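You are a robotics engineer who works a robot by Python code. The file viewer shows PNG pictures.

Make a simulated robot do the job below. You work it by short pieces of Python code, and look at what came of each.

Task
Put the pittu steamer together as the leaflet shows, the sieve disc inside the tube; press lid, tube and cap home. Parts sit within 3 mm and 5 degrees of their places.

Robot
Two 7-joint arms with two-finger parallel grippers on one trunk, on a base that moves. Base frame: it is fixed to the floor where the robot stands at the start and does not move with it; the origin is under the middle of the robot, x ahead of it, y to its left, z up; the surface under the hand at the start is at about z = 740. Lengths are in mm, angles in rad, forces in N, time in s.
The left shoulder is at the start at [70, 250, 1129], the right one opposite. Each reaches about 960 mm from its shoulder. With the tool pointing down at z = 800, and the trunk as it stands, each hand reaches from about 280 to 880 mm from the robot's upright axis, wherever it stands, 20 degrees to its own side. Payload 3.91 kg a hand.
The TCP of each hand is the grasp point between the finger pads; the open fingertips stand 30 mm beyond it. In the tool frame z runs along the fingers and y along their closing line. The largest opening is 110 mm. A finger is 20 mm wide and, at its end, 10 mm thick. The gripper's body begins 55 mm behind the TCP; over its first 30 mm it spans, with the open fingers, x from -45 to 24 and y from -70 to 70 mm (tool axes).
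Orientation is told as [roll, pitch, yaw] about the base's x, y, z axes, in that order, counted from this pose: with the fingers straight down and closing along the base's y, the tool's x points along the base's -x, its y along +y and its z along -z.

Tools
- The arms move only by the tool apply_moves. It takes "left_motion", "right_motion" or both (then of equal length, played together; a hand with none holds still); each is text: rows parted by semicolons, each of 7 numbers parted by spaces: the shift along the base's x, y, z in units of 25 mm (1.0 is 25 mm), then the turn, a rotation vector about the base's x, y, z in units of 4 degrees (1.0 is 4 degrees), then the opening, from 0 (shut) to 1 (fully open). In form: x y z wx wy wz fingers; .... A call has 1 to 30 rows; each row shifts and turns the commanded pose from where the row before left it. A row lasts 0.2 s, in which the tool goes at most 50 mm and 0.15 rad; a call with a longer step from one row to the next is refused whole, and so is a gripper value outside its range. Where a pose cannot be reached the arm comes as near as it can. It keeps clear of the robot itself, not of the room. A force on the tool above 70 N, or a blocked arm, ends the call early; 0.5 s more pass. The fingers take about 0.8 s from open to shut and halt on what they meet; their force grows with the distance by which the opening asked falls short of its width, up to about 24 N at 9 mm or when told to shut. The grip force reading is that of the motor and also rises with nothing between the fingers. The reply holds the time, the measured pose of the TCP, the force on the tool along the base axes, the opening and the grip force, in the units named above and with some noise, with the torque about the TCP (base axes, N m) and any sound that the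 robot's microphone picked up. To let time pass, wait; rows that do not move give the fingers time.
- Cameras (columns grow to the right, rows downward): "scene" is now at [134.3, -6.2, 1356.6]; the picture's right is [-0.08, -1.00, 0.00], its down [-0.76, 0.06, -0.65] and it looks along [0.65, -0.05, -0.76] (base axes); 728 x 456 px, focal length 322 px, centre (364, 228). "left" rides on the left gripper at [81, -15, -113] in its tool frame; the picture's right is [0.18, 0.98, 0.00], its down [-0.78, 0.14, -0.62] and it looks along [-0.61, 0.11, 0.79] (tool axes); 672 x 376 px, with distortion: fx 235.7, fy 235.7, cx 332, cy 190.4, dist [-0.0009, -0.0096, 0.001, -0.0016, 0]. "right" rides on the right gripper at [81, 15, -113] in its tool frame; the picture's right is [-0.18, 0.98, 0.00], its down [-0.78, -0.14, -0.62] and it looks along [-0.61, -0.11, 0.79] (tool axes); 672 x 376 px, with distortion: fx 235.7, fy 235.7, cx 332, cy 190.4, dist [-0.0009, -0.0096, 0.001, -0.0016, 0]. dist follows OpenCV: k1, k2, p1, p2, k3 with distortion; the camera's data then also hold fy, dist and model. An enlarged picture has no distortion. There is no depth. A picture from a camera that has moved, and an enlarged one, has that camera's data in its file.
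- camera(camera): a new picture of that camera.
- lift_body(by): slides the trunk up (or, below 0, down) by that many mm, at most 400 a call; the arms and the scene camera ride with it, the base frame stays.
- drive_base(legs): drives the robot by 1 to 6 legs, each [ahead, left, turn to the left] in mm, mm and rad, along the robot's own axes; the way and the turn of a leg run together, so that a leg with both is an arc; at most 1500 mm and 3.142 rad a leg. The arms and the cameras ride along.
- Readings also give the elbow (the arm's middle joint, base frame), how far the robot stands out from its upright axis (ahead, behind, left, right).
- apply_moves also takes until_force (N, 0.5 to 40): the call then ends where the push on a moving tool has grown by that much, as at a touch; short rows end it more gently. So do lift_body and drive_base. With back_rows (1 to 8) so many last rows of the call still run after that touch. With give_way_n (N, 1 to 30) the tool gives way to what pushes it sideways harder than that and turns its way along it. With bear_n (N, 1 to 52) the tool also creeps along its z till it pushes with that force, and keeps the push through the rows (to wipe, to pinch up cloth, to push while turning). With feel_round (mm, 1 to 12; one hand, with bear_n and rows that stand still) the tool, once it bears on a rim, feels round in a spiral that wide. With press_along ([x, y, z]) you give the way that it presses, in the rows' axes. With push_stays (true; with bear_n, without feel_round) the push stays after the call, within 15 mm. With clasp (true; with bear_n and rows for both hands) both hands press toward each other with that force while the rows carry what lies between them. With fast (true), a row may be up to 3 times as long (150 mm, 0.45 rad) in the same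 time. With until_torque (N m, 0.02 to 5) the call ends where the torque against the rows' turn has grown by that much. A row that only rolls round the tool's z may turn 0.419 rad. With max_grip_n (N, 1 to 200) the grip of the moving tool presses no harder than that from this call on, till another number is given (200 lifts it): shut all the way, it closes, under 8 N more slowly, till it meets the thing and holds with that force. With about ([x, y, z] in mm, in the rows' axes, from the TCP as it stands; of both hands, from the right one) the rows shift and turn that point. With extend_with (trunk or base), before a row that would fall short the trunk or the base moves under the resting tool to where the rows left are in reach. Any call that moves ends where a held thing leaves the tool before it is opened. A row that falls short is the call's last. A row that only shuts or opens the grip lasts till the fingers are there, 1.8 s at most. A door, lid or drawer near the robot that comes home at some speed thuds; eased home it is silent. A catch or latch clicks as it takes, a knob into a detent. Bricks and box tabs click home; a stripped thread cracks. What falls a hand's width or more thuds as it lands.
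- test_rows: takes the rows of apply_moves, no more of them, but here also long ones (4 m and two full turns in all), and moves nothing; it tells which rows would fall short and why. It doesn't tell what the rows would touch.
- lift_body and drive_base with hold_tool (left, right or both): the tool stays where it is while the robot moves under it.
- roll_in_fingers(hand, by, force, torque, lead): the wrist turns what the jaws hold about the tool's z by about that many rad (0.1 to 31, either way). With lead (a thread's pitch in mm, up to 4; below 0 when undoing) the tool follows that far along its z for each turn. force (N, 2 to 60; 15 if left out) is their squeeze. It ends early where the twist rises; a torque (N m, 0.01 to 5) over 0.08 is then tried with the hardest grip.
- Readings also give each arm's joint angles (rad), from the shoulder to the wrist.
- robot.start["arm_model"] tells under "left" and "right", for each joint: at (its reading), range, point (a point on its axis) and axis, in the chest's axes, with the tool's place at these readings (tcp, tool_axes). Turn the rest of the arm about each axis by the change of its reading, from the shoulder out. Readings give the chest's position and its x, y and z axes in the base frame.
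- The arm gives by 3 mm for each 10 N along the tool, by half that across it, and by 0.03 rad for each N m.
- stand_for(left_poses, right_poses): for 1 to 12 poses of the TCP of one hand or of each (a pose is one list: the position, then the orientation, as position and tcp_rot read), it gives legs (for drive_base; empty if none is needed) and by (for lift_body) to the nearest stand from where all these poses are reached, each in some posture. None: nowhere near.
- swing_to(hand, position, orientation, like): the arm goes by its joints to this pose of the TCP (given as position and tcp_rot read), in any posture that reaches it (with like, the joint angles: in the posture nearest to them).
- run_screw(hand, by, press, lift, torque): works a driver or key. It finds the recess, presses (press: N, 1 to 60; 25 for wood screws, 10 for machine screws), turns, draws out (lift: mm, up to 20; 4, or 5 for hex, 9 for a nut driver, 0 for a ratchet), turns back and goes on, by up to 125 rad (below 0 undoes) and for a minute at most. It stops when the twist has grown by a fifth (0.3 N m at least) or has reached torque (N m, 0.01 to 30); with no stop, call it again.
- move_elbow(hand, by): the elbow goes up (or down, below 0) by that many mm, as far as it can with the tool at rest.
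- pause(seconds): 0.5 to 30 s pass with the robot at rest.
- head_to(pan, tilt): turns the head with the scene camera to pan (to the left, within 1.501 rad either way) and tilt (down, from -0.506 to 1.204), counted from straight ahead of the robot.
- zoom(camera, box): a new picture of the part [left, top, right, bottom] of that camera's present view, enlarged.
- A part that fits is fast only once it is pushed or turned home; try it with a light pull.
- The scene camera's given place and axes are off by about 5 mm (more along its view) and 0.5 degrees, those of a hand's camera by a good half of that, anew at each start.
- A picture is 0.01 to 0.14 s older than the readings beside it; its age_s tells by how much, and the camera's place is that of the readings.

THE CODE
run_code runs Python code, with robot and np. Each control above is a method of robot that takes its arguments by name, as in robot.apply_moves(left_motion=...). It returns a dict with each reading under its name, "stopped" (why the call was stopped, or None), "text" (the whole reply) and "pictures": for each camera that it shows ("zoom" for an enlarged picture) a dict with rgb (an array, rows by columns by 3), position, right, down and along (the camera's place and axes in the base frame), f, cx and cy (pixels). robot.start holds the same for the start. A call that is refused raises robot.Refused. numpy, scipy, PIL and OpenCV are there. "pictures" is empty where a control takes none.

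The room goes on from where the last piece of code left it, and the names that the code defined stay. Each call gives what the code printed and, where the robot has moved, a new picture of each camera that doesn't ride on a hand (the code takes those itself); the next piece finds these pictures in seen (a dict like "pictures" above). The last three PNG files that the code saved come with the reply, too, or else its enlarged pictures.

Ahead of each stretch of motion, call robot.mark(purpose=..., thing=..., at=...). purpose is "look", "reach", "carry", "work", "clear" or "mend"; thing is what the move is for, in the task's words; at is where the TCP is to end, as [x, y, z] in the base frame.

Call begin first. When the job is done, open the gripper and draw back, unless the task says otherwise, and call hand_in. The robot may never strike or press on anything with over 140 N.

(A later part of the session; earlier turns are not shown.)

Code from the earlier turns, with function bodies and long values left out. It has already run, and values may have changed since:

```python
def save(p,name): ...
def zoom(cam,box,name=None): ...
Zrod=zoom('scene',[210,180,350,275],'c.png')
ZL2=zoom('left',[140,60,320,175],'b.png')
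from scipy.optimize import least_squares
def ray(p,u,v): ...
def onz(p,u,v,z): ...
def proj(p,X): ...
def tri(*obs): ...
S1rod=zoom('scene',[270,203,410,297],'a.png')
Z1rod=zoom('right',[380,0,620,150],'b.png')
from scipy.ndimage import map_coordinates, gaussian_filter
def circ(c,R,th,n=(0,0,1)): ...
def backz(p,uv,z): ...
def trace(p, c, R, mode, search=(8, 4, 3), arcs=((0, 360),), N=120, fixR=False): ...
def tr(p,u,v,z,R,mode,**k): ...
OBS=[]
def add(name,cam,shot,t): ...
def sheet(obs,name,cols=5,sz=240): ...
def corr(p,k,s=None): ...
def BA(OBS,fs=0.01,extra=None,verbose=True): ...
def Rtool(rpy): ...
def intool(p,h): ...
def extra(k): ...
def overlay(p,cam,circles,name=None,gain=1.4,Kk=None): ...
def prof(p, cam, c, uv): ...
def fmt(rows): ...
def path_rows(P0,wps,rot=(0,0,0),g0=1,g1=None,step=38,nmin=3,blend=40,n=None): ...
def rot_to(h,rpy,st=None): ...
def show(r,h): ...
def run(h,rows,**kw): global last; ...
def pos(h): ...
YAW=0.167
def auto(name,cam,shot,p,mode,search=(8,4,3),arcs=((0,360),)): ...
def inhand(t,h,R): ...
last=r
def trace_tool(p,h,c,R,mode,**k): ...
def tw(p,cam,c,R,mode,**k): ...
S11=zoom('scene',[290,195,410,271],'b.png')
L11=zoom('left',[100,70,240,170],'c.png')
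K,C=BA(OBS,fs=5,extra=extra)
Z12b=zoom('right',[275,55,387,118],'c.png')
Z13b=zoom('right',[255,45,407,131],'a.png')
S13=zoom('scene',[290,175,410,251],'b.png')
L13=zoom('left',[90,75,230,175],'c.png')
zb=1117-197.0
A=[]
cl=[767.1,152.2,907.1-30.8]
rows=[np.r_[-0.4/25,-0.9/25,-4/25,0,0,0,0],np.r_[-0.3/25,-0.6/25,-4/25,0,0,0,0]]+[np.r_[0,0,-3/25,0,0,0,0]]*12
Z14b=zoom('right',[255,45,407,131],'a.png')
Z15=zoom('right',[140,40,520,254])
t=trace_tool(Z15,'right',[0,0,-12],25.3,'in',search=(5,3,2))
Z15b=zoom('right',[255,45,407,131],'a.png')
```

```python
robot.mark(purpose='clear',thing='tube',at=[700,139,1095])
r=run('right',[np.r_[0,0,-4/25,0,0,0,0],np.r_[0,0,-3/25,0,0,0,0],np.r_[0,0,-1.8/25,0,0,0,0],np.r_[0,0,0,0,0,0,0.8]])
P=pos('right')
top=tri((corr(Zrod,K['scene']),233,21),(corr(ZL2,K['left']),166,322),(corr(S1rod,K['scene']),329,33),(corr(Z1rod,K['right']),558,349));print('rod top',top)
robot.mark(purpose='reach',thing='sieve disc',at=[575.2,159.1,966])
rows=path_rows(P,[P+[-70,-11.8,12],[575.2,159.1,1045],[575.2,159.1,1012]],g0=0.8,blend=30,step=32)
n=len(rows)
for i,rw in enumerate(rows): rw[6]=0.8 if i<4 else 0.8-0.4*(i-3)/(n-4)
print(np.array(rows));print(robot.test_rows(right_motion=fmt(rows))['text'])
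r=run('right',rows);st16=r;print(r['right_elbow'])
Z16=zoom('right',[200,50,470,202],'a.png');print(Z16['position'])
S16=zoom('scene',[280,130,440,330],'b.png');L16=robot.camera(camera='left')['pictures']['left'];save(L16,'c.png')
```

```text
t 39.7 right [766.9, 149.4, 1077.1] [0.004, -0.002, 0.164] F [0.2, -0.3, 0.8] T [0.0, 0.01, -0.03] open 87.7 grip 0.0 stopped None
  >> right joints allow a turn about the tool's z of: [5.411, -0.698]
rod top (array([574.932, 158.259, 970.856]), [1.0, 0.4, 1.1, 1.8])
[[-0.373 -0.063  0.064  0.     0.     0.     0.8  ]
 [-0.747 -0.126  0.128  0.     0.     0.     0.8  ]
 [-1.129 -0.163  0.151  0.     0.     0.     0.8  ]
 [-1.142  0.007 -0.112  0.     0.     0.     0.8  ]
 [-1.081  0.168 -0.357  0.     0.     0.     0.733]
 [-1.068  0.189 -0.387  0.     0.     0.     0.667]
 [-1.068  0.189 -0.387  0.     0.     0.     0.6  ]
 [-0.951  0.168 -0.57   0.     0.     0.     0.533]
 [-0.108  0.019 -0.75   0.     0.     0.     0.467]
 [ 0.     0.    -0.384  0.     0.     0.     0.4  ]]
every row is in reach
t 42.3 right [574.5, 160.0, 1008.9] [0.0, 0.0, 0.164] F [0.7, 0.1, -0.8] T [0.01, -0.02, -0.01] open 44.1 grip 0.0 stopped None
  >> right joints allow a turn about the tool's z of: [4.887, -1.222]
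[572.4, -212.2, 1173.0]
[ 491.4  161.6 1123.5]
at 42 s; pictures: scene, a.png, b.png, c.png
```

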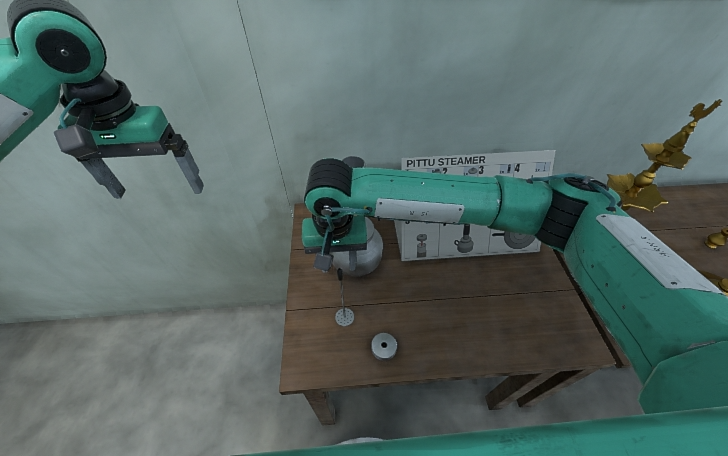

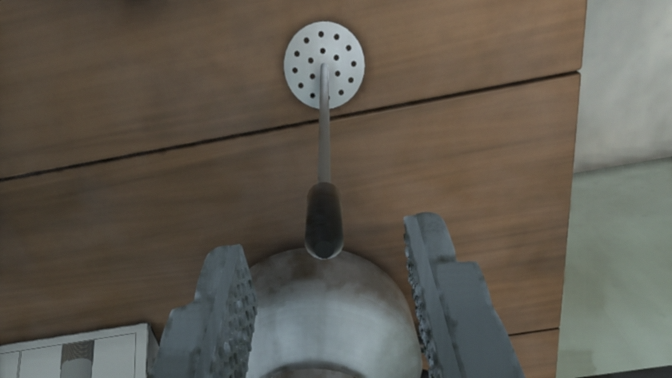

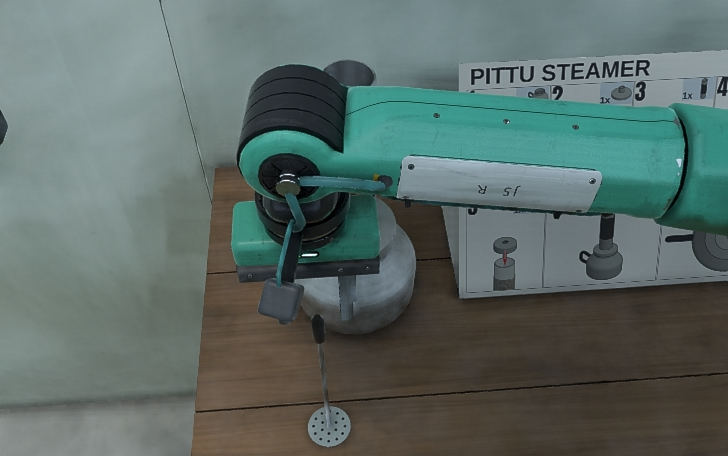

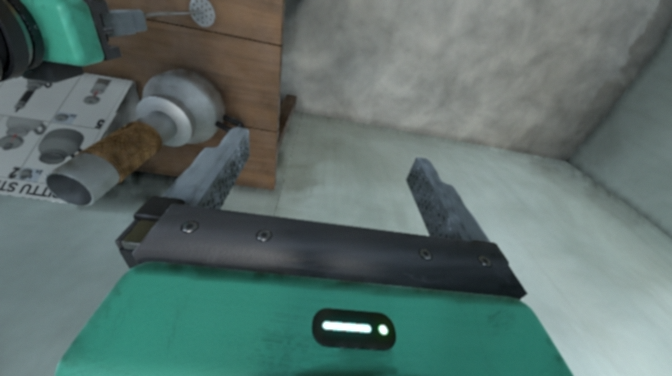

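```python
Z16b=zoom('right',[275,50,387,113]);Z16c=zoom('right',[275,110,387,173],'a.png')
t=auto('disc','right',16,Z16b,'out');
tt=trace_tool(Z16b,'right',[0,0,1009.6-741.5],24.5,'out',search=(10,4,2));print(tt['c'],tt['R'])
q=corr(intool(Z16c,'right'),K['right'])
for z in (38.7,44,77,83): print(z,proj(q,[0,0,z]),proj(q,[[0,-6,z],[0,6,z],[6,0,z],[-6,0,z]]).round(0).tolist())
L16t=zoom('left',[20,140,150,220],'b.png')
L16r=zoom('left',[100,0,230,60],'c.png')
```

```text
disc right 16 [572.676 158.473 741.494] 24.29 0.06 116
[ -0.143  -1.274 268.1  ] 24.441242192095654
38.7 [[340.41  232.025]] [[292.0, 240.0], [389.0, 224.0], [331.0, 188.0], [349.0, 274.0]]
44 [[340.322 211.83 ]] [[293.0, 220.0], [388.0, 204.0], [332.0, 168.0], [349.0, 254.0]]
77 [[339.854 104.869]] [[299.0, 112.0], [381.0, 98.0], [332.0, 65.0], [347.0, 143.0]]
83 [[339.781  88.311]] [[300.0, 95.0], [380.0, 81.0], [332.0, 49.0], [347.0, 126.0]]
at 42 s; pictures: a.png, b.png, c.png
```

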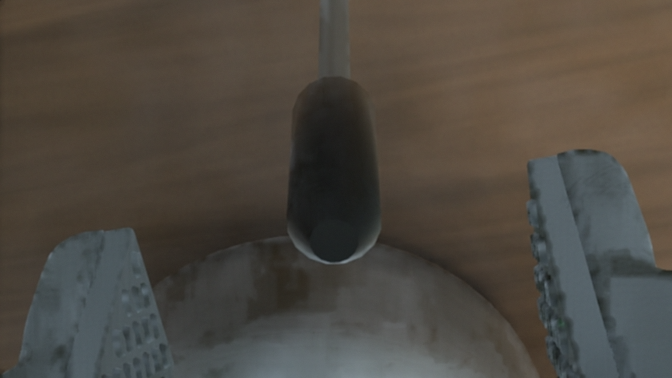

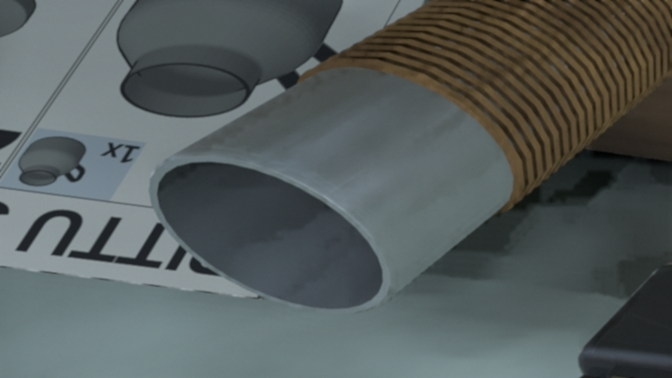

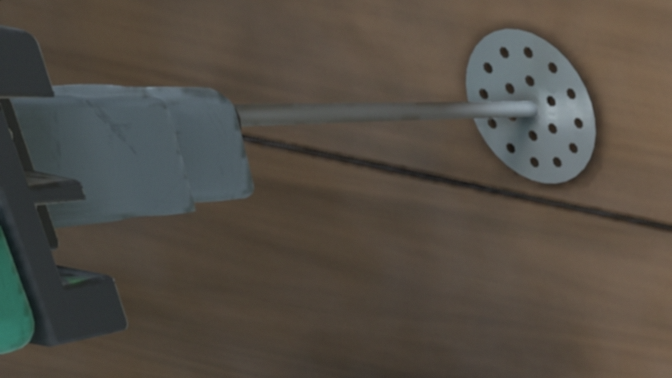

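```python
d=Rtool([0,0,YAW])@np.array([-0.7,-1.0,44]);print(d)
rows=path_rows(np.zeros(3),[d],g0=0.4,g1=0.2,n=4)+[np.zeros(7)]
r=run('right',rows);st17=r
Z17=zoom('right',[200,50,470,202],'a.png');print(Z17['position'])
Z17b=zoom('right',[275,60,387,123],'b.png')
tt=trace_tool(Z17b,'right',[0,0,224.2],24.5,'out',search=(14,6,2));print(tt['c'],tt['R'],tt['rms'],tt['n'])
P=pos('right')
rows=path_rows(P,[[P[0],P[1],1200],[690,154,1345],[767,149.5,1345],[767,149.5,1335]],g0=0,blend=50,step=40)
print(robot.test_rows(right_motion=fmt(rows))['text'],len(rows))
```

```text
[  0.856  -0.87  -44.   ]
t 44.0 right [573.5, 159.1, 967.8] [0.003, 0.003, 0.165] F [-1.2, -0.2, 1.8] T [0.03, -0.01, 0.04] open 11.1 grip 24.3 stopped None
  >> right joints allow a turn about the tool's z of: [4.887, -1.222]
[ 492.8  160.6 1082.2]
[ -0.339  -0.635 224.2  ] 24.30797613272912 0.04837778271438756 116
every row is in reach 15
at 44 s; pictures: scene, a.png, b.png
```

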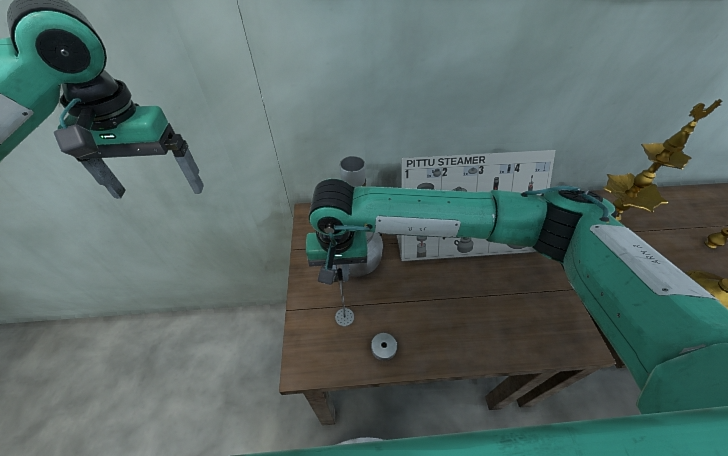

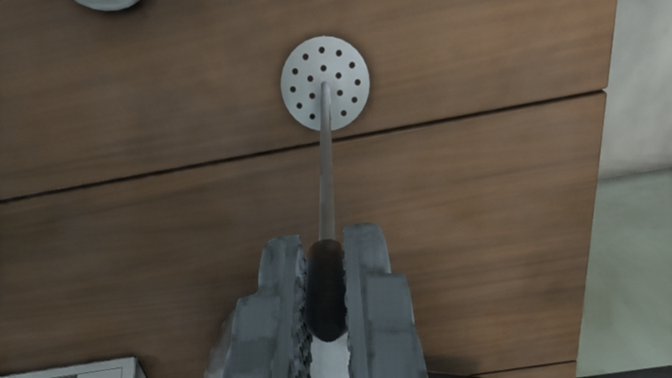

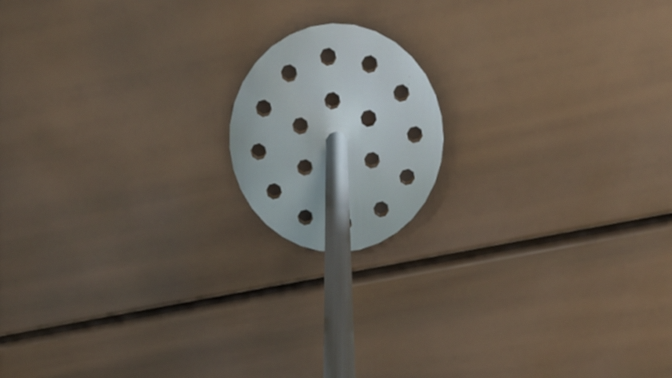

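```python
S17t=zoom('scene',[292,125,412,201]);L17t=zoom('left',[10,135,150,225])
S17d=zoom('scene',[305,293,425,369]);L17d=zoom('left',[110,0,240,60])
C['tube2']=np.array([767,149.5,1093.5,25.3])
new=[auto('tube2','scene',17,S17t,'in',search=(8,4,2)),auto('tube2','left',17,L17t,'in',search=(12,6,3)),auto('disc','left',17,L17d,'out'),auto('disc','scene',17,S17d,'out'),auto('hole','scene',17,S17d,'in',search=(3,2,2))]
sheet(new,'a.png',cols=3)
OBS[:]=[o for o in OBS if not(o['name']=='disc' and o['shot']==17)]
K,C=BA(OBS,fs=5,extra=extra)
T2=C['tube2'];assert np.linalg.norm(T2[:3]-[767,149.5,1093.5])<4
robot.mark(purpose='carry',thing='sieve disc',at=[T2[0],T2[1],1135])
rows=path_rows(np.array([574.6,159,967.8]),[[574.6,159,1200],[690,154,1348],[T2[0],T2[1],1348],[T2[0],T2[1],1338]],rot=[-0.001,-0.001,0],g0=0,blend=50,step=38)
r=run('right',rows);st18=r;print(r['right_elbow'],r['right_joint angles'])
Z18=zoom('right',[275,50,387,113],'a.png');print(Z18['position'])
S18=zoom('scene',[292,125,412,201],'b.png');L18=zoom('left',[10,135,150,225],'c.png')
```

```text
tube2 scene 17 [ 770.608  146.352 1093.5  ] 25.52 0.12 120
tube2 left 17 [ 769.325  145.56  1093.5  ] 25.73 0.08 114
disc left 17 [574.862 159.205 741.494] 24.65 0.08 118
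disc scene 17 [581.068 155.479 741.494] 24.55 0.08 116
hole scene 17 [509.84   49.796 759.879] 7.78 0.11 103
cost 118.49165368863014
scene [-1.672 -1.642 -0.527 -6.947 -2.617  2.127 -2.138] [0.988 0.901 1.763 1.27  1.298 0.802 2.466]
left [-0.677 -0.545  5.916  3.486 -1.527  0.787  1.079] [0.303 0.272 0.632 1.342 1.343 0.703 2.369]
right [-0.543  1.098 -1.378 -3.235  2.496  0.311 -2.116] [0.262 0.27  0.62  1.312 1.067 0.821 2.141]
disc [575.002 158.992 741.455  24.533] [0.431 0.266 0.616 0.029]
hole [503.979  53.262 759.841   7.754] [0.378 0.26  0.561 0.028]
noz [573.    -67.066 785.093  12.824] [0.403 0.265 0.597 0.033]
noz2 [766.948 152.313 907.067  12.825] [0.59  0.338 0.735 0.059]
pot [766.142 154.384 873.689  46.965] [0.516 0.307 0.626 0.082]
tube [ 594.782 -326.891  948.443   25.314] [0.433 0.345 0.554 0.054]
tube2 [ 767.763  149.061 1091.563   25.39 ] [0.819 0.434 0.734 0.072]
t 47.8 right [770.9, 148.9, 1335.6] [0.001, 0.003, 0.165] F [0.7, -0.2, -0.8] T [0.05, -0.01, 0.01] open 11.0 grip 24.5 stopped None
  >> right joints allow a turn about the tool's z of: [5.411, -0.698]
[574.4, -157.6, 1433.1] [1.89, 0.157, -1.527, 1.018, -1.346, 1.808, -2.243]
[ 689.7  149.4 1449.6]
at 48 s; pictures: scene, a.png, b.png, c.png
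```

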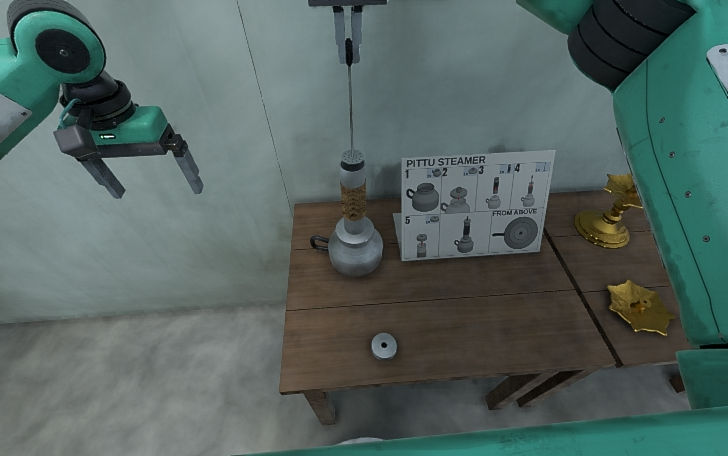

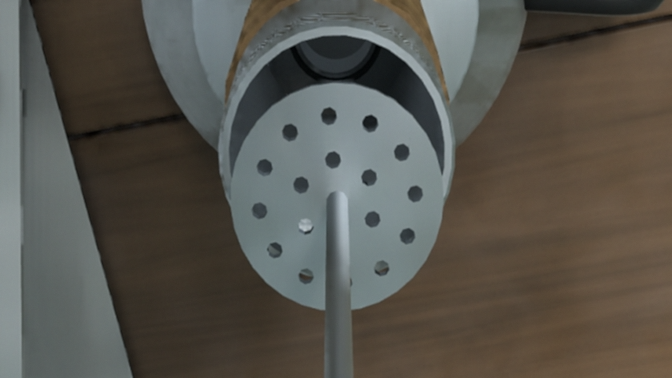

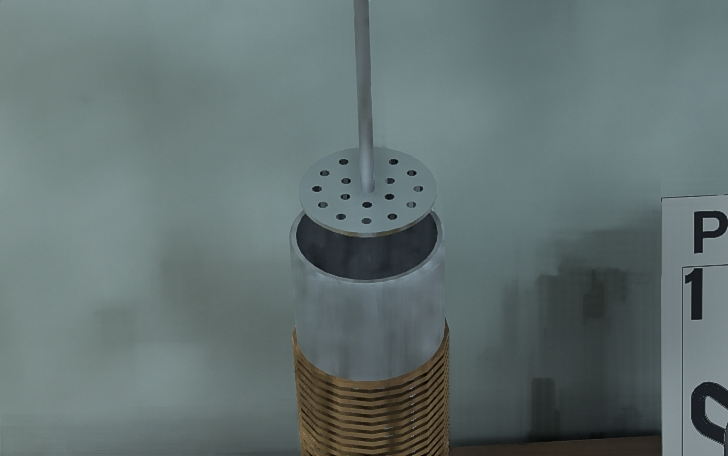

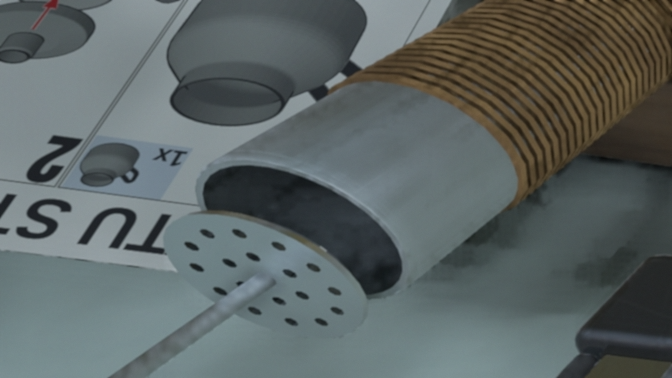

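```python
def disc_offset(Z,S,L,zd,guess):
    A=[];out={}
    a=tw(Z,'right',T2[:3],25.35,'in',search=(10,4,2),arcs=((110,270),));b=tw(Z,'right',[*guess,zd],24.5,'out',search=(10,4,2),arcs=((-60,70),(120,260)));A+=[a,b];out['right']=(a,b)
    a=tw(S,'scene',T2[:3],25.35,'in',search=(6,3,2),arcs=((95,285),));b=tw(S,'scene',[*guess,zd],24.5,'out',search=(5,3,2));A+=[a,b];out['scene']=(a,b)
    a=tw(L,'left',T2[:3],25.35,'in',search=(8,4,2),arcs=((35,240),));b=tw(L,'left',[*guess,zd],24.5,'any',search=(7,3,2));A+=[a,b];out['left']=(a,b)
    M=np.zeros((3,3));v=np.zeros(3)
    for k,(a,b) in out.items():
        d=b['c']-a['c'];print(k,'offset',d)
        u=b['c']-a['p']['position'];u/=np.linalg.norm(u);m=np.eye(3)-np.outer(u,u);M+=m;v+=m@d
    print('joint',np.linalg.solve(M,v));sheet(A,'a.png',cols=3,sz=300)
disc_offset(Z18,S18,L18,1335.8-226.3,[770.6,148.7])
```

```text
right [ 767.361  148.166 1091.563] 25.47 0.05 54
right [ 772.805  148.132 1109.5  ] 24.47 0.06 86
scene [ 767.633  149.054 1091.563] 25.42 0.08 64
scene [ 769.739  148.423 1109.5  ] 23.98 0.11 48
left [ 767.41   149.219 1091.563] 25.36 0.08 69
left [ 769.995  150.843 1109.5  ] 25.39 0.28 57
right offset [ 5.444 -0.035 17.937]
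scene offset [ 2.106 -0.631 17.937]
left offset [ 2.586  1.624 17.937]
joint [ 5.513 -0.321 15.726]
at 48 s; pictures: a.png
```

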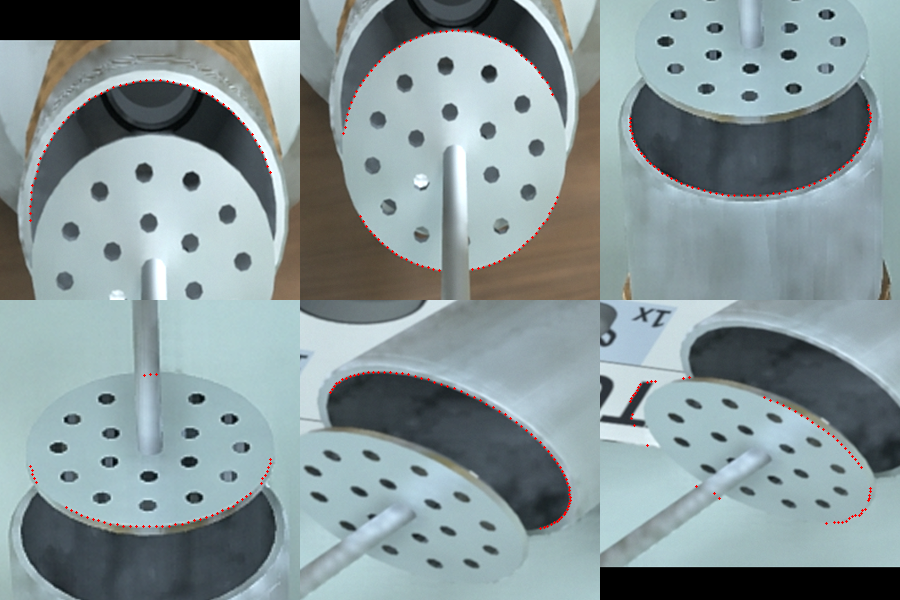

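```python
def holes(p,cam,guess,z):
    q=corr(p,K[cam]);g=p['rgb'].astype(np.float32).mean(2)
    s=0.1;xs=np.arange(-30,30,s);X,Y=np.meshgrid(xs,xs);W=np.stack([X.ravel()+guess[0],Y.ravel()+guess[1],np.full(X.size,z)],1)
    uv=proj(q,W);im=map_coordinates(g,[uv[:,1],uv[:,0]],order=1).reshape(X.shape)
    dog=gaussian_filter(im,22)-gaussian_filter(im,10)
    from scipy.ndimage import maximum_filter
    pk=np.argwhere((dog==maximum_filter(dog,35))&(dog>6));P=np.stack([xs[pk[:,1]],xs[pk[:,0]]],1)
    rr=np.hypot(*P.T);P=P[(rr>15)&(rr<21.5)]
    f=lambda c:np.hypot(P[:,0]-c[0],P[:,1]-c[1])-c[2]
    c=least_squares(f,[0,0,18],loss='cauchy',f_scale=0.2).x
    print(cam,len(P),c[:2]+guess,c[2],np.abs(f(c)).max());return np.r_[c[:2]+guess,z]
def joint(items):
    M=np.zeros((3,3));v=np.zeros(3)
    for p,b,a in items:
        u=b-p['position'];u/=np.linalg.norm(u);m=np.eye(3)-np.outer(u,u);M+=m;v+=m@(b-a)
    x=np.linalg.solve(M,v);print('joint',x,[round(float(np.linalg.norm(np.cross(x-(b-a),(b-p['position'])/np.linalg.norm(b-p['position'])))),2) for p,b,a in items]);return x
zd=1109.5;gs=np.array([772.8,148.7])
x=joint([(Z18,holes(Z18,'right',gs,zd),np.array([767.361,148.166,1091.563])),(S18,holes(S18,'scene',gs,zd),np.array([767.633,149.054,1091.563])),(L18,holes(L18,'left',gs,zd),np.array([767.41,149.219,1091.563]))])
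tt=trace_tool(Z18,'right',[-1,0,226.3],24.5,'out',search=(10,6,2),arcs=((-70,70),(110,250)));print(tt['c'],tt['R'],tt['rms'],tt['n'])
```

```text
right 11 [772.75  148.153] 17.93711266347347 0.38355683099376847
scene 11 [770.201 148.423] 18.05872260732497 0.22537010837515226
left 6 [769.765 152.307] 17.769142433025415 0.07118939131244773
joint [ 6.074 -0.092 15.157] [0.07, 0.09, 0.06]
[ -1.053  -0.516 226.3  ] 24.44569348097603 0.06103710517005083 90
at 48 s; pictures: none, as the robot has not moved
```

```python
r=run('right',path_rows(np.zeros(3),[[-6.0,0.1,-8]],g0=0,n=2))
Z19=zoom('right',[275,50,387,113]);print(Z19['position'])
S19=zoom('scene',[292,125,412,201],'b.png');L19=zoom('left',[10,135,150,225],'c.png');save(Z19,'a.png')
def disc_off(Z,S,L,zd,gs):
    a=tw(Z,'right',T2[:3],25.4,'in',search=(8,4,2),arcs=((125,255),),fixR=True);b=tw(S,'scene',T2[:3],25.4,'in',search=(4,3,2),arcs=((120,260),),fixR=True);c=tw(L,'left',T2[:3],25.4,'in',search=(6,4,2),arcs=((65,210),),fixR=True)
    return joint([(Z,holes(Z,'right',gs,zd),a['c']),(S,holes(S,'scene',gs,zd),b['c']),(L,holes(L,'left',gs,zd),c['c'])])
x=disc_off(Z19,S19,L19,1099,T2[:2])
```

```text
t 48.6 right [764.5, 148.6, 1326.1] [0.001, 0.003, 0.165] F [0.7, 0.3, -0.7] T [0.0, 0.06, 0.0] open 11.0 grip 23.8 stopped None
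  >> right joints allow a turn about the tool's z of: [5.585, -0.698]
[ 682.7  151.3 1440. ]
right [ 766.594  149.982 1091.563] 25.4 0.06 44
scene [ 767.776  148.921 1091.563] 25.4 0.09 45
left [ 767.522  149.052 1091.563] 25.4 0.09 49
right 12 [765.277 150.246] 17.979425380360414 1.8696116341901785
scene 14 [764.85  148.964] 18.00101391468104 4.821742021202873
left 8 [768.154 149.452] 18.328310882028845 3.164112476723126
joint [-0.762  0.428  6.922] [0.45, 0.96, 1.34]
at 49 s; pictures: scene, b.png, c.png, a.png
```

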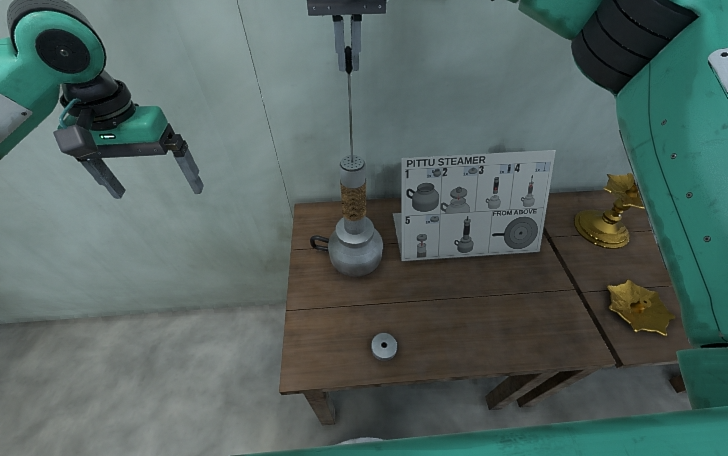

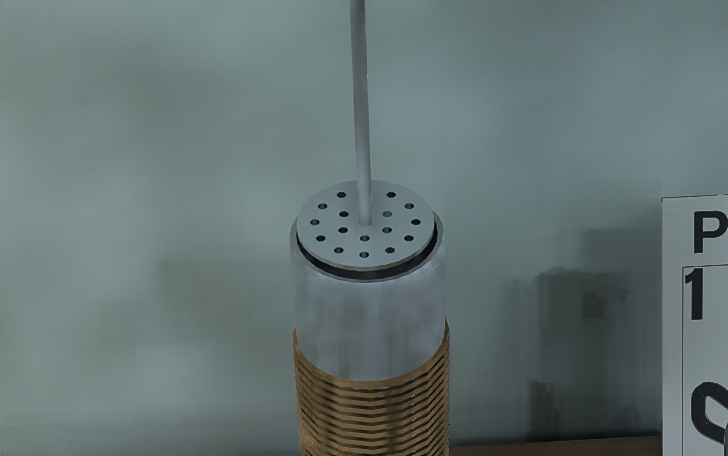

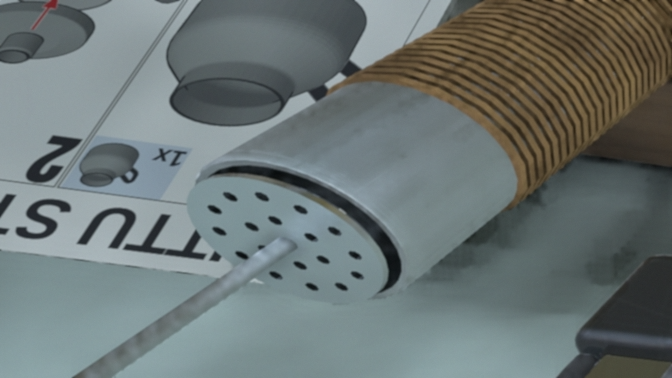

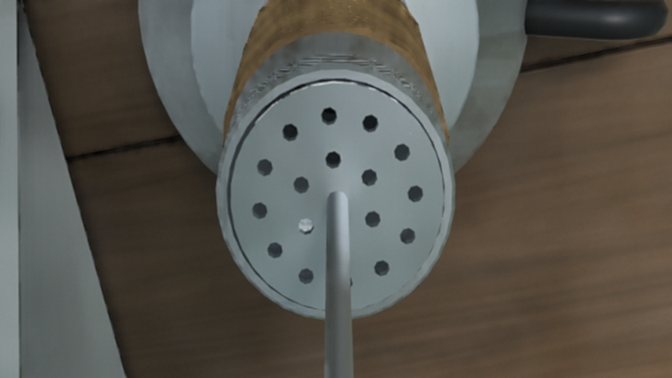

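```python
uv=np.array([(231,197),(261,196.5),(215,210),(219,231),(243,256),(306,276),(341,287),(358,276),(355,255),(334,231),(300,210)],float)
X=backz(corr(L19,K['left']),uv,1099);f=lambda c:np.hypot(X[:,0]-c[0],X[:,1]-c[1])-c[2]
c=least_squares(f,[767,149,18],loss='cauchy',f_scale=0.2).x;print(c,f(c))
x=joint([(Z19,np.array([765.277,150.246,1099]),np.array([766.594,149.982,1091.563])),(S19,np.array([764.85,148.964,1099]),np.array([767.776,148.921,1091.563])),(L19,np.r_[c[:2],1099],np.array([767.522,149.052,1091.563]))])
assert np.hypot(*x[:2])<2
rows=[np.r_[-x[0]*0.9/25,-x[1]*0.9/25,-2/25,0,0,0,0]]+[np.r_[0,0,-2.5/25,0,0,0,0]]*4
r=run('right',rows,until_force=4)
Z20=zoom('right',[275,50,387,113],'a.png');print(Z20['position'])
S20=zoom('scene',[292,125,412,201],'b.png');L20=zoom('left',[10,135,150,225],'c.png')
```

```text
[764.7   151.328  17.884] [ 0.004  0.135  0.003  0.069 -0.117 -4.678 -0.023  0.196  0.027 -0.082
 -0.235]
joint [-0.803  0.338  5.716] [0.12, 0.02, 0.11]
t 50.3 right [765.9, 149.9, 1316.1] [0.001, 0.001, 0.164] F [-1.4, -0.1, -1.0] T [-0.03, 0.02, -0.02] open 11.0 grip 24.1 stopped None
  >> right joints allow a turn about the tool's z of: [5.585, -0.698]
[ 683.3  150.2 1429.9]
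at 50 s; pictures: scene, a.png, b.png, c.png
```

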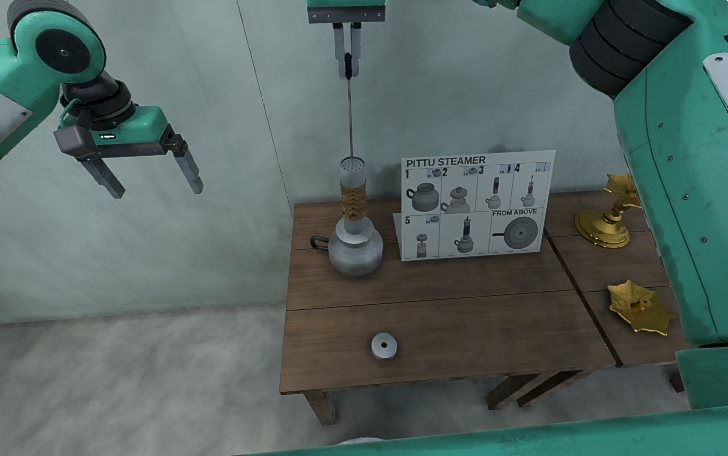

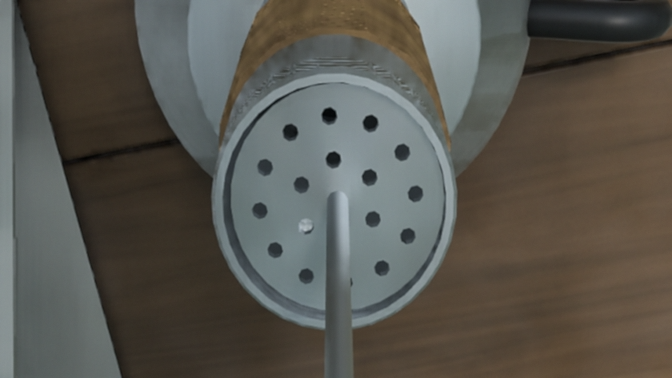

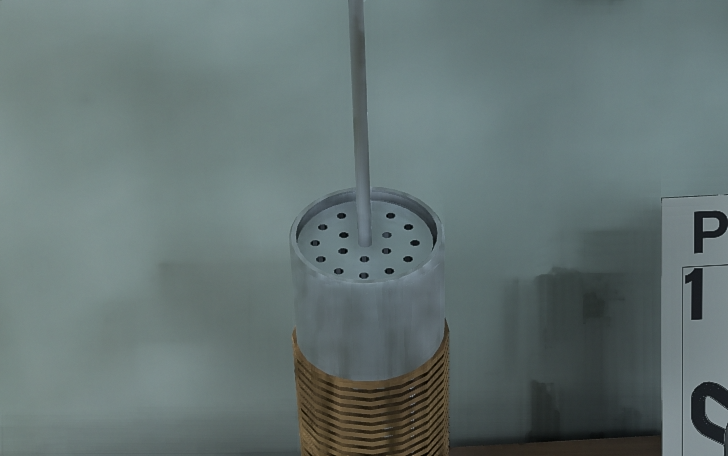

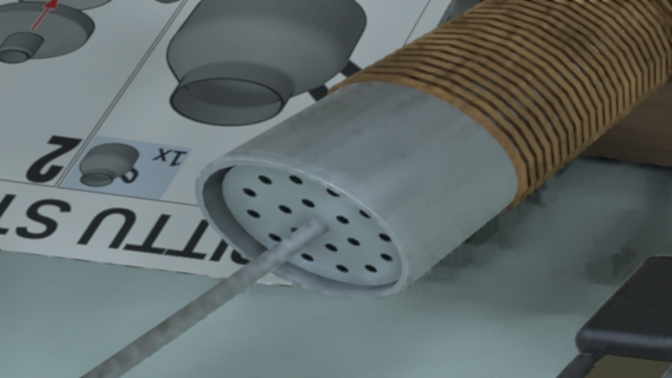

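```python
rows=path_rows(np.zeros(3),[[0,-0.5,-10],[0,-0.6,-135]],g0=0,step=14,blend=3)
r=run('right',rows)
Z21=zoom('right',[240,70,420,171]);print(Z21['position'])
if abs(r['right_wrist_force'][2])<3.5 and not r['stopped']:
    r=run('right',[np.r_[0,0,-4/25,0,0,0,0]]*7+[np.r_[0,0,-2.5/25,0,0,0,0]]*11,until_force=4)
Z22=zoom('right',[220,80,440,204],'a.png');print(Z22['position'])
S22=zoom('scene',[292,115,412,191],'b.png');L22=zoom('left',[0,140,150,240],'c.png')
```

```text
t 53.1 right [765.2, 148.0, 1180.1] [0.002, 0.001, 0.164] F [0.0, 0.0, -0.8] T [-0.02, -0.03, 0.01] open 11.0 grip 24.1 stopped None
  >> right joints allow a turn about the tool's z of: [5.236, -0.698]
[ 683.5  150.  1293.4]
t 56.5 right [764.0, 149.2, 1140.0] [0.002, -0.001, 0.164] F [0.6, -0.2, -0.3] T [0.02, -0.15, -0.01] open 11.0 grip 24.3 stopped stopped in row 15 (right hand): the force on the tool changed by as much as was asked; the commanded pose now lies on the row's line, as far along as the tool got
  >> right joints allow a turn about the tool's z of: [5.236, -0.698]
  >> stopped in row 15 (right hand): the force on the tool changed by as much as was asked; the commanded pose now lies on the row's line, as far along as the tool got
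[ 682.9  149.3 1254.9]
at 57 s; pictures: scene, a.png, b.png, c.png
```

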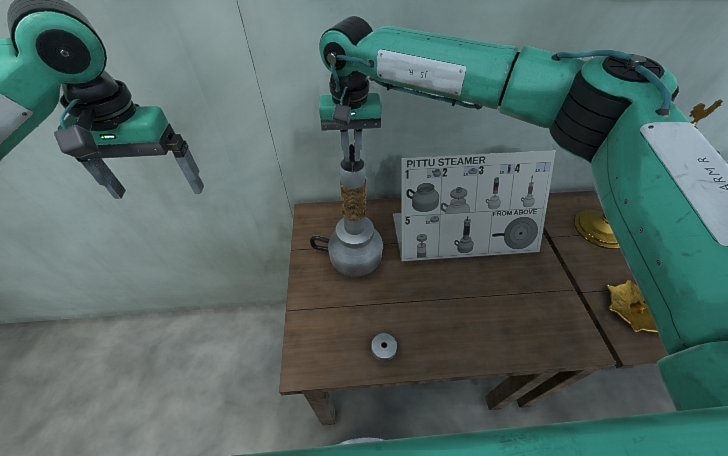

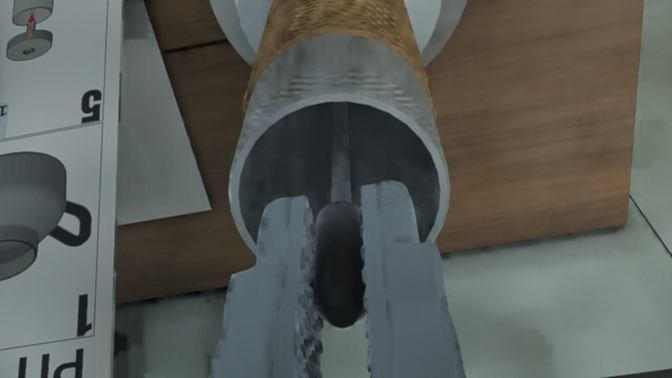

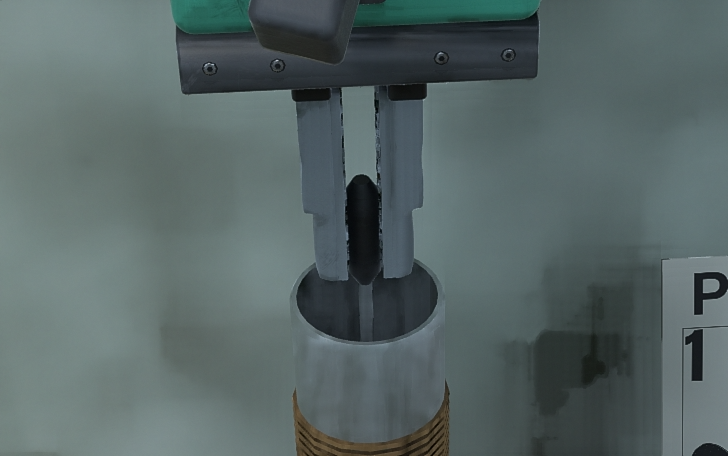

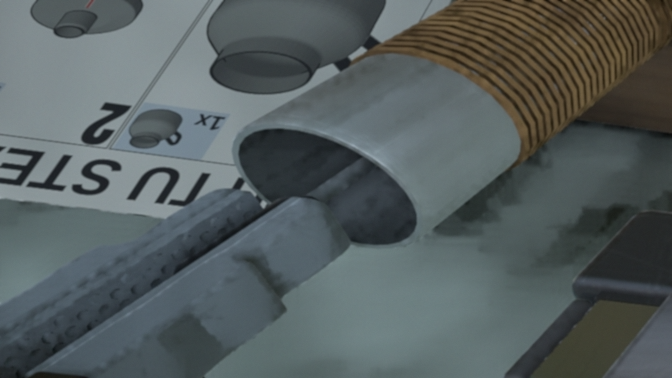

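```python
robot.mark(purpose='clear',thing='sieve disc',at=[705,139,1152])
r=run('right',[np.r_[0,0,0,0,0,0,0.4]])
P=pos('right');H=C['hole']
robot.mark(purpose='reach',thing='cap',at=[H[0],H[1],773])
rows=path_rows(P,[P+[-75,-12.5,14],[H[0],H[1],870],[H[0],H[1],803]],rot=[-0.001,0,0.002],g0=0.4,g1=0.82,blend=35,step=42)
print(robot.test_rows(right_motion=fmt(rows))['text'])
r=run('right',rows);st23=r;print(r['right_elbow'])
Z23=zoom('right',[220,80,440,204],'a.png');print(Z23['position'])
S23=zoom('scene',[292,125,412,201],'b.png');L23=zoom('left',[0,140,150,240],'c.png')
```

```text
t 57.1 right [764.0, 149.2, 1139.5] [-0.001, -0.002, 0.163] F [-0.5, -0.5, -0.9] T [0.01, 0.0, -0.01] open 43.8 grip 0.0 stopped None
  >> left_mean force: [-0.28, -0.15, -0.01]
  >> right_mean force: [0.03, -0.3, 0.09]
  >> right joints allow a turn about the tool's z of: [5.236, -0.698]
every row is in reach
t 60.8 right [502.2, 50.7, 801.8] [-0.001, 0.0, 0.163] F [-0.1, 0.4, 0.9] T [0.02, 0.01, 0.0] open 88.5 grip 0.2 stopped None
  >> right joints allow a turn about the tool's z of: [5.236, -1.745]
[547.9, -276.7, 1151.2]
[420.7  54.2 915. ]
at 61 s; pictures: scene, a.png, b.png, c.png
```

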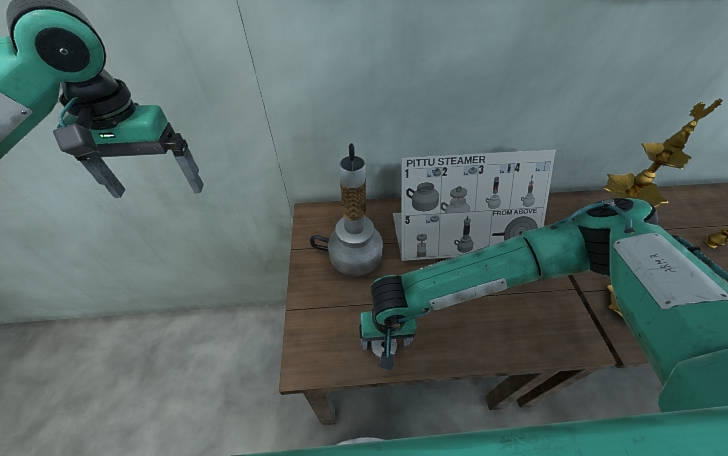

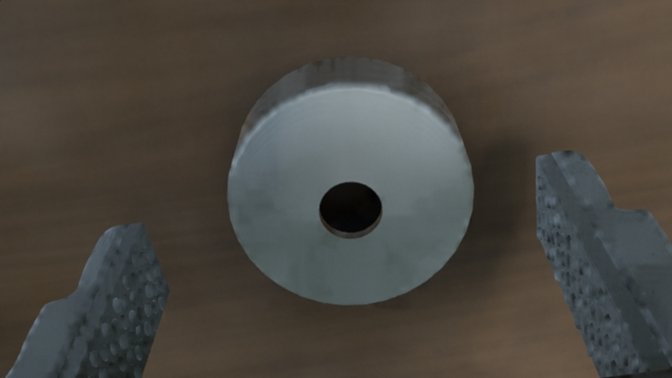

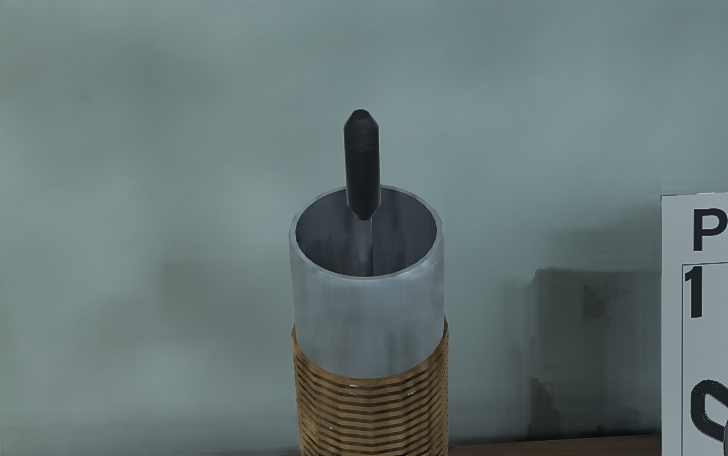

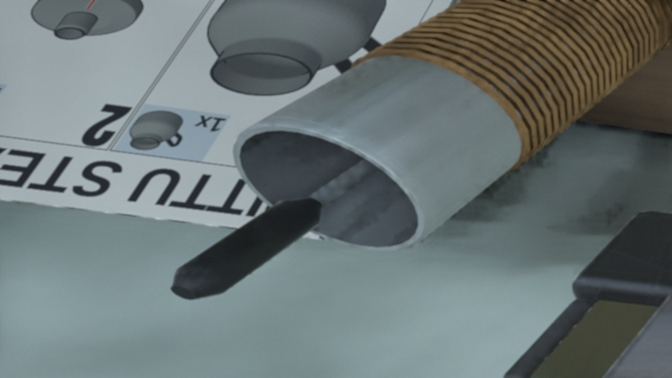

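```python
zt=801.7-H[2]
q=corr(intool(Z23,'right'),K['right'])
g=backz(q,np.array([[351,210.]]),zt)[0];print(g)
t=trace_tool(Z23,'right',g,7.75,'in',search=(3,2,2));print(t['c'],t['R'],t['rms'],t['n'])
t2=trace_tool(Z23,'right',g+[0,0,1.5],31,'out',search=(8,3,2),arcs=((80,280),));print(t2['c'],t2['R'],t2['rms'],t2['n'])
for z in (58,60,62,64): print(z,backz(q,np.array([[348,57.]]),z)[0]-t['c'])
a=tw(S23,'scene',T2[:3],25.4,'in',search=(5,3,2));b=tw(L23,'left',T2[:3],25.4,'in',search=(6,3,2))
pa=onz(corr(S23,K['scene']),361,115,1143);pb=onz(corr(L23,K['left']),181,291,1143);print(pa,pb)
tip=joint([(S23,pa,a['c']),(L23,pb,b['c'])])
sheet([t,t2,a,b],'a.png',cols=4)
```

```text
[-2.336  2.278 41.859]
[-2.512  2.05  41.859] 7.791608557391636 0.06442760530762191 120
[-1.711  2.165 43.359] 30.28198566467003 0.07783977992435685 67
58 [31.585  5.13  16.141]
60 [30.987  5.047 18.141]
62 [30.389  4.964 20.141]
64 [29.791  4.881 22.141]
scene [ 767.88   148.99  1091.563] 25.45 0.1 110
left [ 767.339  149.142 1091.563] 25.3 0.1 108
[ 764.86   148.704 1143.   ] [ 764.228  151.038 1143.   ]
joint [-0.973 -0.007 49.997] [0.02, 0.02]
at 61 s; pictures: a.png
```

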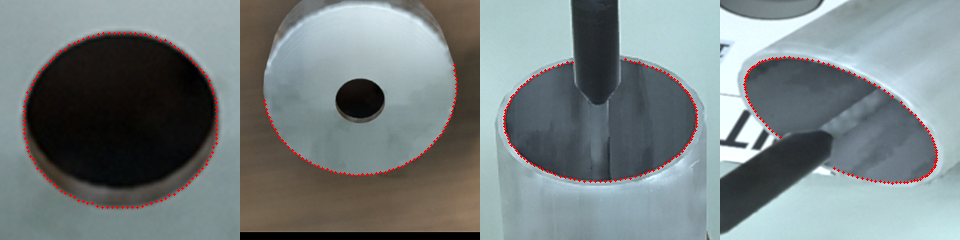

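```python
d=Rtool([0,0,YAW])@np.array([-2.5,2.05,29.3]);print(d)
r=run('right',path_rows(np.zeros(3),[d],g0=0.82,g1=0.68,n=3)+[np.zeros(7)]);st24=r
Z24=zoom('right',[200,80,470,232]);print(Z24['position'])
t=trace_tool(Z24,'right',[0,0,12.6],7.78,'in',search=(6,3,2));print(t['c'],t['R'],t['rms'],t['n'])
assert 57<r['right_opening']<64
robot.mark(purpose='carry',thing='cap',at=[T2[0],T2[1],1107])
P=np.array([H[0],H[1],772.4])
rows=path_rows(P,[P+[0,0,90],[670,118,1190],[T2[0]-0.8,T2[1],1196],[T2[0]-0.8,T2[1],1165]],g0=0,blend=50,step=40)
print(robot.test_rows(right_motion=fmt(rows))['text']);print(P+np.cumsum(np.array(rows)[:,:3],0)*25)
save(Z24,'a.png')
```

```text
[  2.124   2.437 -29.3  ]
t 62.8 right [505.9, 55.2, 772.0] [0.008, 0.005, 0.166] F [0.5, -0.6, 0.1] T [-0.02, -0.01, -0.02] open 60.9 grip 24.3 stopped None
  >> right joints allow a turn about the tool's z of: [5.236, -1.745]
[424.7  54.8 887.2]
[ 1.505  0.032 12.6  ] 7.798701916859314 0.08751855439473541 116
every row is in reach
[[ 503.979   53.262  785.277]
 [ 503.979   53.262  811.032]
 [ 506.645   54.302  849.496]
 [ 517.021   58.348  886.405]
 [ 533.531   64.786  920.714]
 [ 550.73    71.492  954.651]
 [ 567.928   78.199  988.588]
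 [ 585.127   84.905 1022.525]
 [ 602.325   91.611 1056.461]
 [ 619.524   98.317 1090.398]
 [ 636.722  105.024 1124.335]
 [ 654.712  111.964 1157.774]
 [ 681.83   121.508 1183.012]
 [ 717.027  133.064 1192.889]
 [ 753.755  144.83  1195.106]
 [ 766.963  149.061 1177.877]
 [ 766.963  149.061 1165.   ]]
at 63 s; pictures: scene, a.png
```

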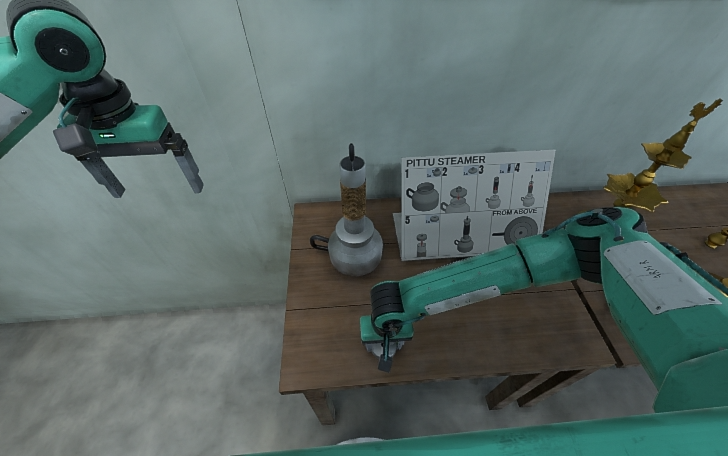

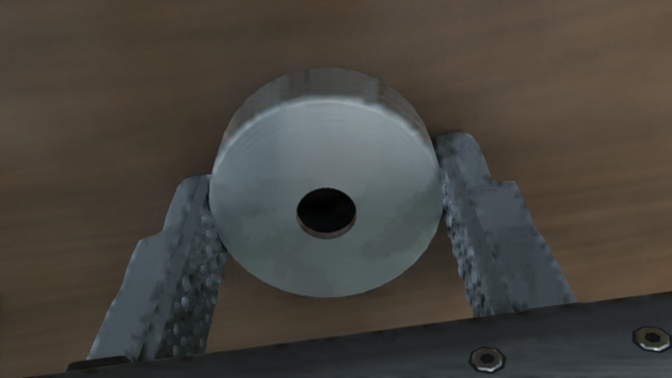

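```python
P=np.array([504.8,54.0,772.4])
rows=path_rows(P,[P+[0,0,90],[670,118,1190],[768.4,149.3,1196],[768.4,149.3,1166]],rot=[-0.001,0,0],g0=0,blend=50,step=38)
r=run('right',rows);st25=r
Z25=zoom('right',[200,80,470,232],'a.png');print(Z25['position'])
t=trace_tool(Z25,'right',[1.5,0,12.6],7.78,'in',search=(4,3,2));print(t['c'],t['R'],t['rms'],t['n'])
S25=zoom('scene',[292,115,412,191],'b.png');L25=zoom('left',[0,145,150,245],'c.png')
```

```text
t 67.0 right [770.1, 153.2, 1167.2] [0.003, 0.0, 0.166] F [-0.7, 0.0, -0.3] T [-0.01, 0.02, -0.01] open 60.9 grip 24.6 stopped None
  >> right joints allow a turn about the tool's z of: [5.236, -0.698]
[ 687.2  154.3 1280.5]
[ 1.506  0.046 12.6  ] 7.8579946415815485 0.06996909640572446 117
at 67 s; pictures: scene, a.png, b.png, c.png
```

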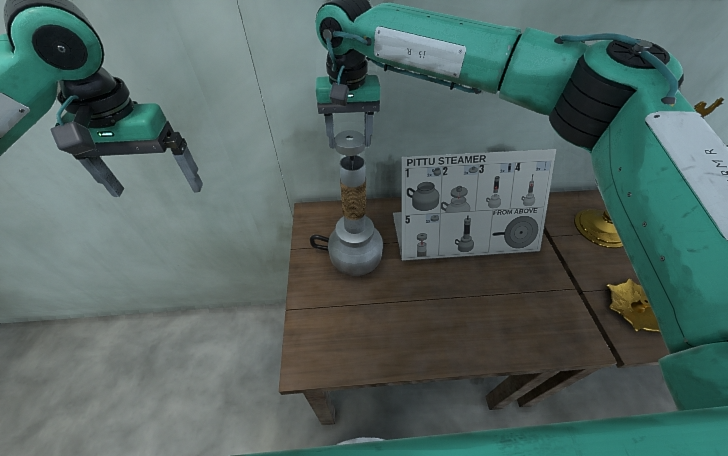

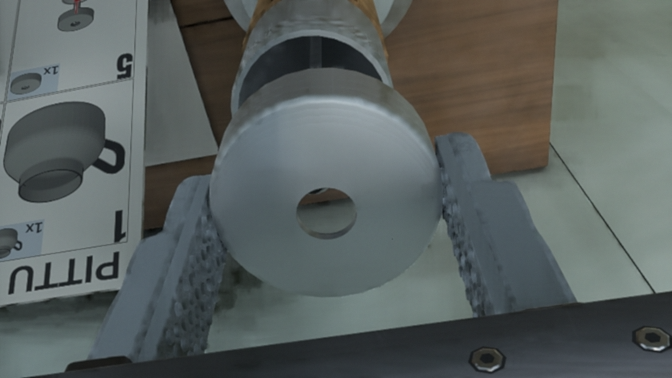

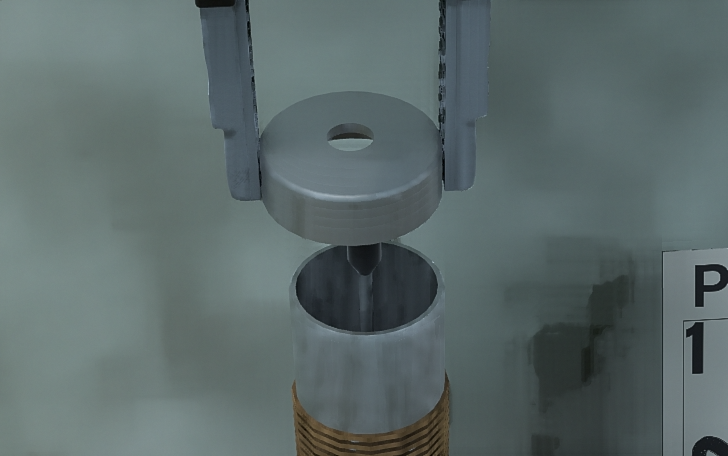

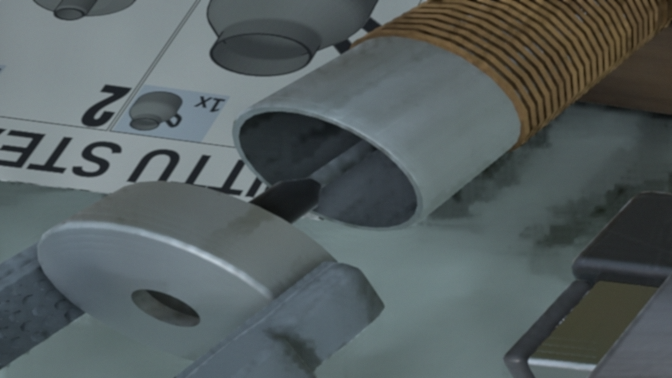

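```python
def mouth(Z,S,L):
    a=tw(Z,'right',T2[:3],25.4,'in',search=(8,4,2),arcs=((130,250),),fixR=True);b=tw(S,'scene',T2[:3],25.4,'in',search=(6,3,2),arcs=((95,285),),fixR=True);c=tw(L,'left',T2[:3],25.4,'in',search=(8,4,2),arcs=((40,235),),fixR=True)
    return a,b,c
a,b,c=mouth(Z25,S25,L25);zc=1154.3
pz=onz(corr(Z25,K['right']),326.5,213,zc);ps=onz(corr(S25,K['scene']),351.5,137.3,zc);pl=onz(corr(L25,K['left']),166,307.5,zc);print(pz,ps,pl)
x=joint([(Z25,pz,a['c']),(S25,ps,b['c']),(L25,pl,c['c'])])
print(last['chest position'],last['left_position'])
sheet([a,b,c],'a.png',cols=3)
```

```text
right [ 765.994  149.412 1091.563] 25.4 0.08 40
scene [ 767.721  149.121 1091.563] 25.4 0.09 61
left [ 767.433  149.121 1091.563] 25.4 0.08 64
[ 767.138  153.679 1154.3  ] [ 766.467  152.078 1154.3  ] [ 765.731  156.811 1154.3  ]
joint [ 2.886  3.861 59.912] [0.39, 0.32, 0.1]
[89.6, 59.6, 1305.7] [558.4, 427.8, 1216.8]
at 67 s; pictures: a.png
```

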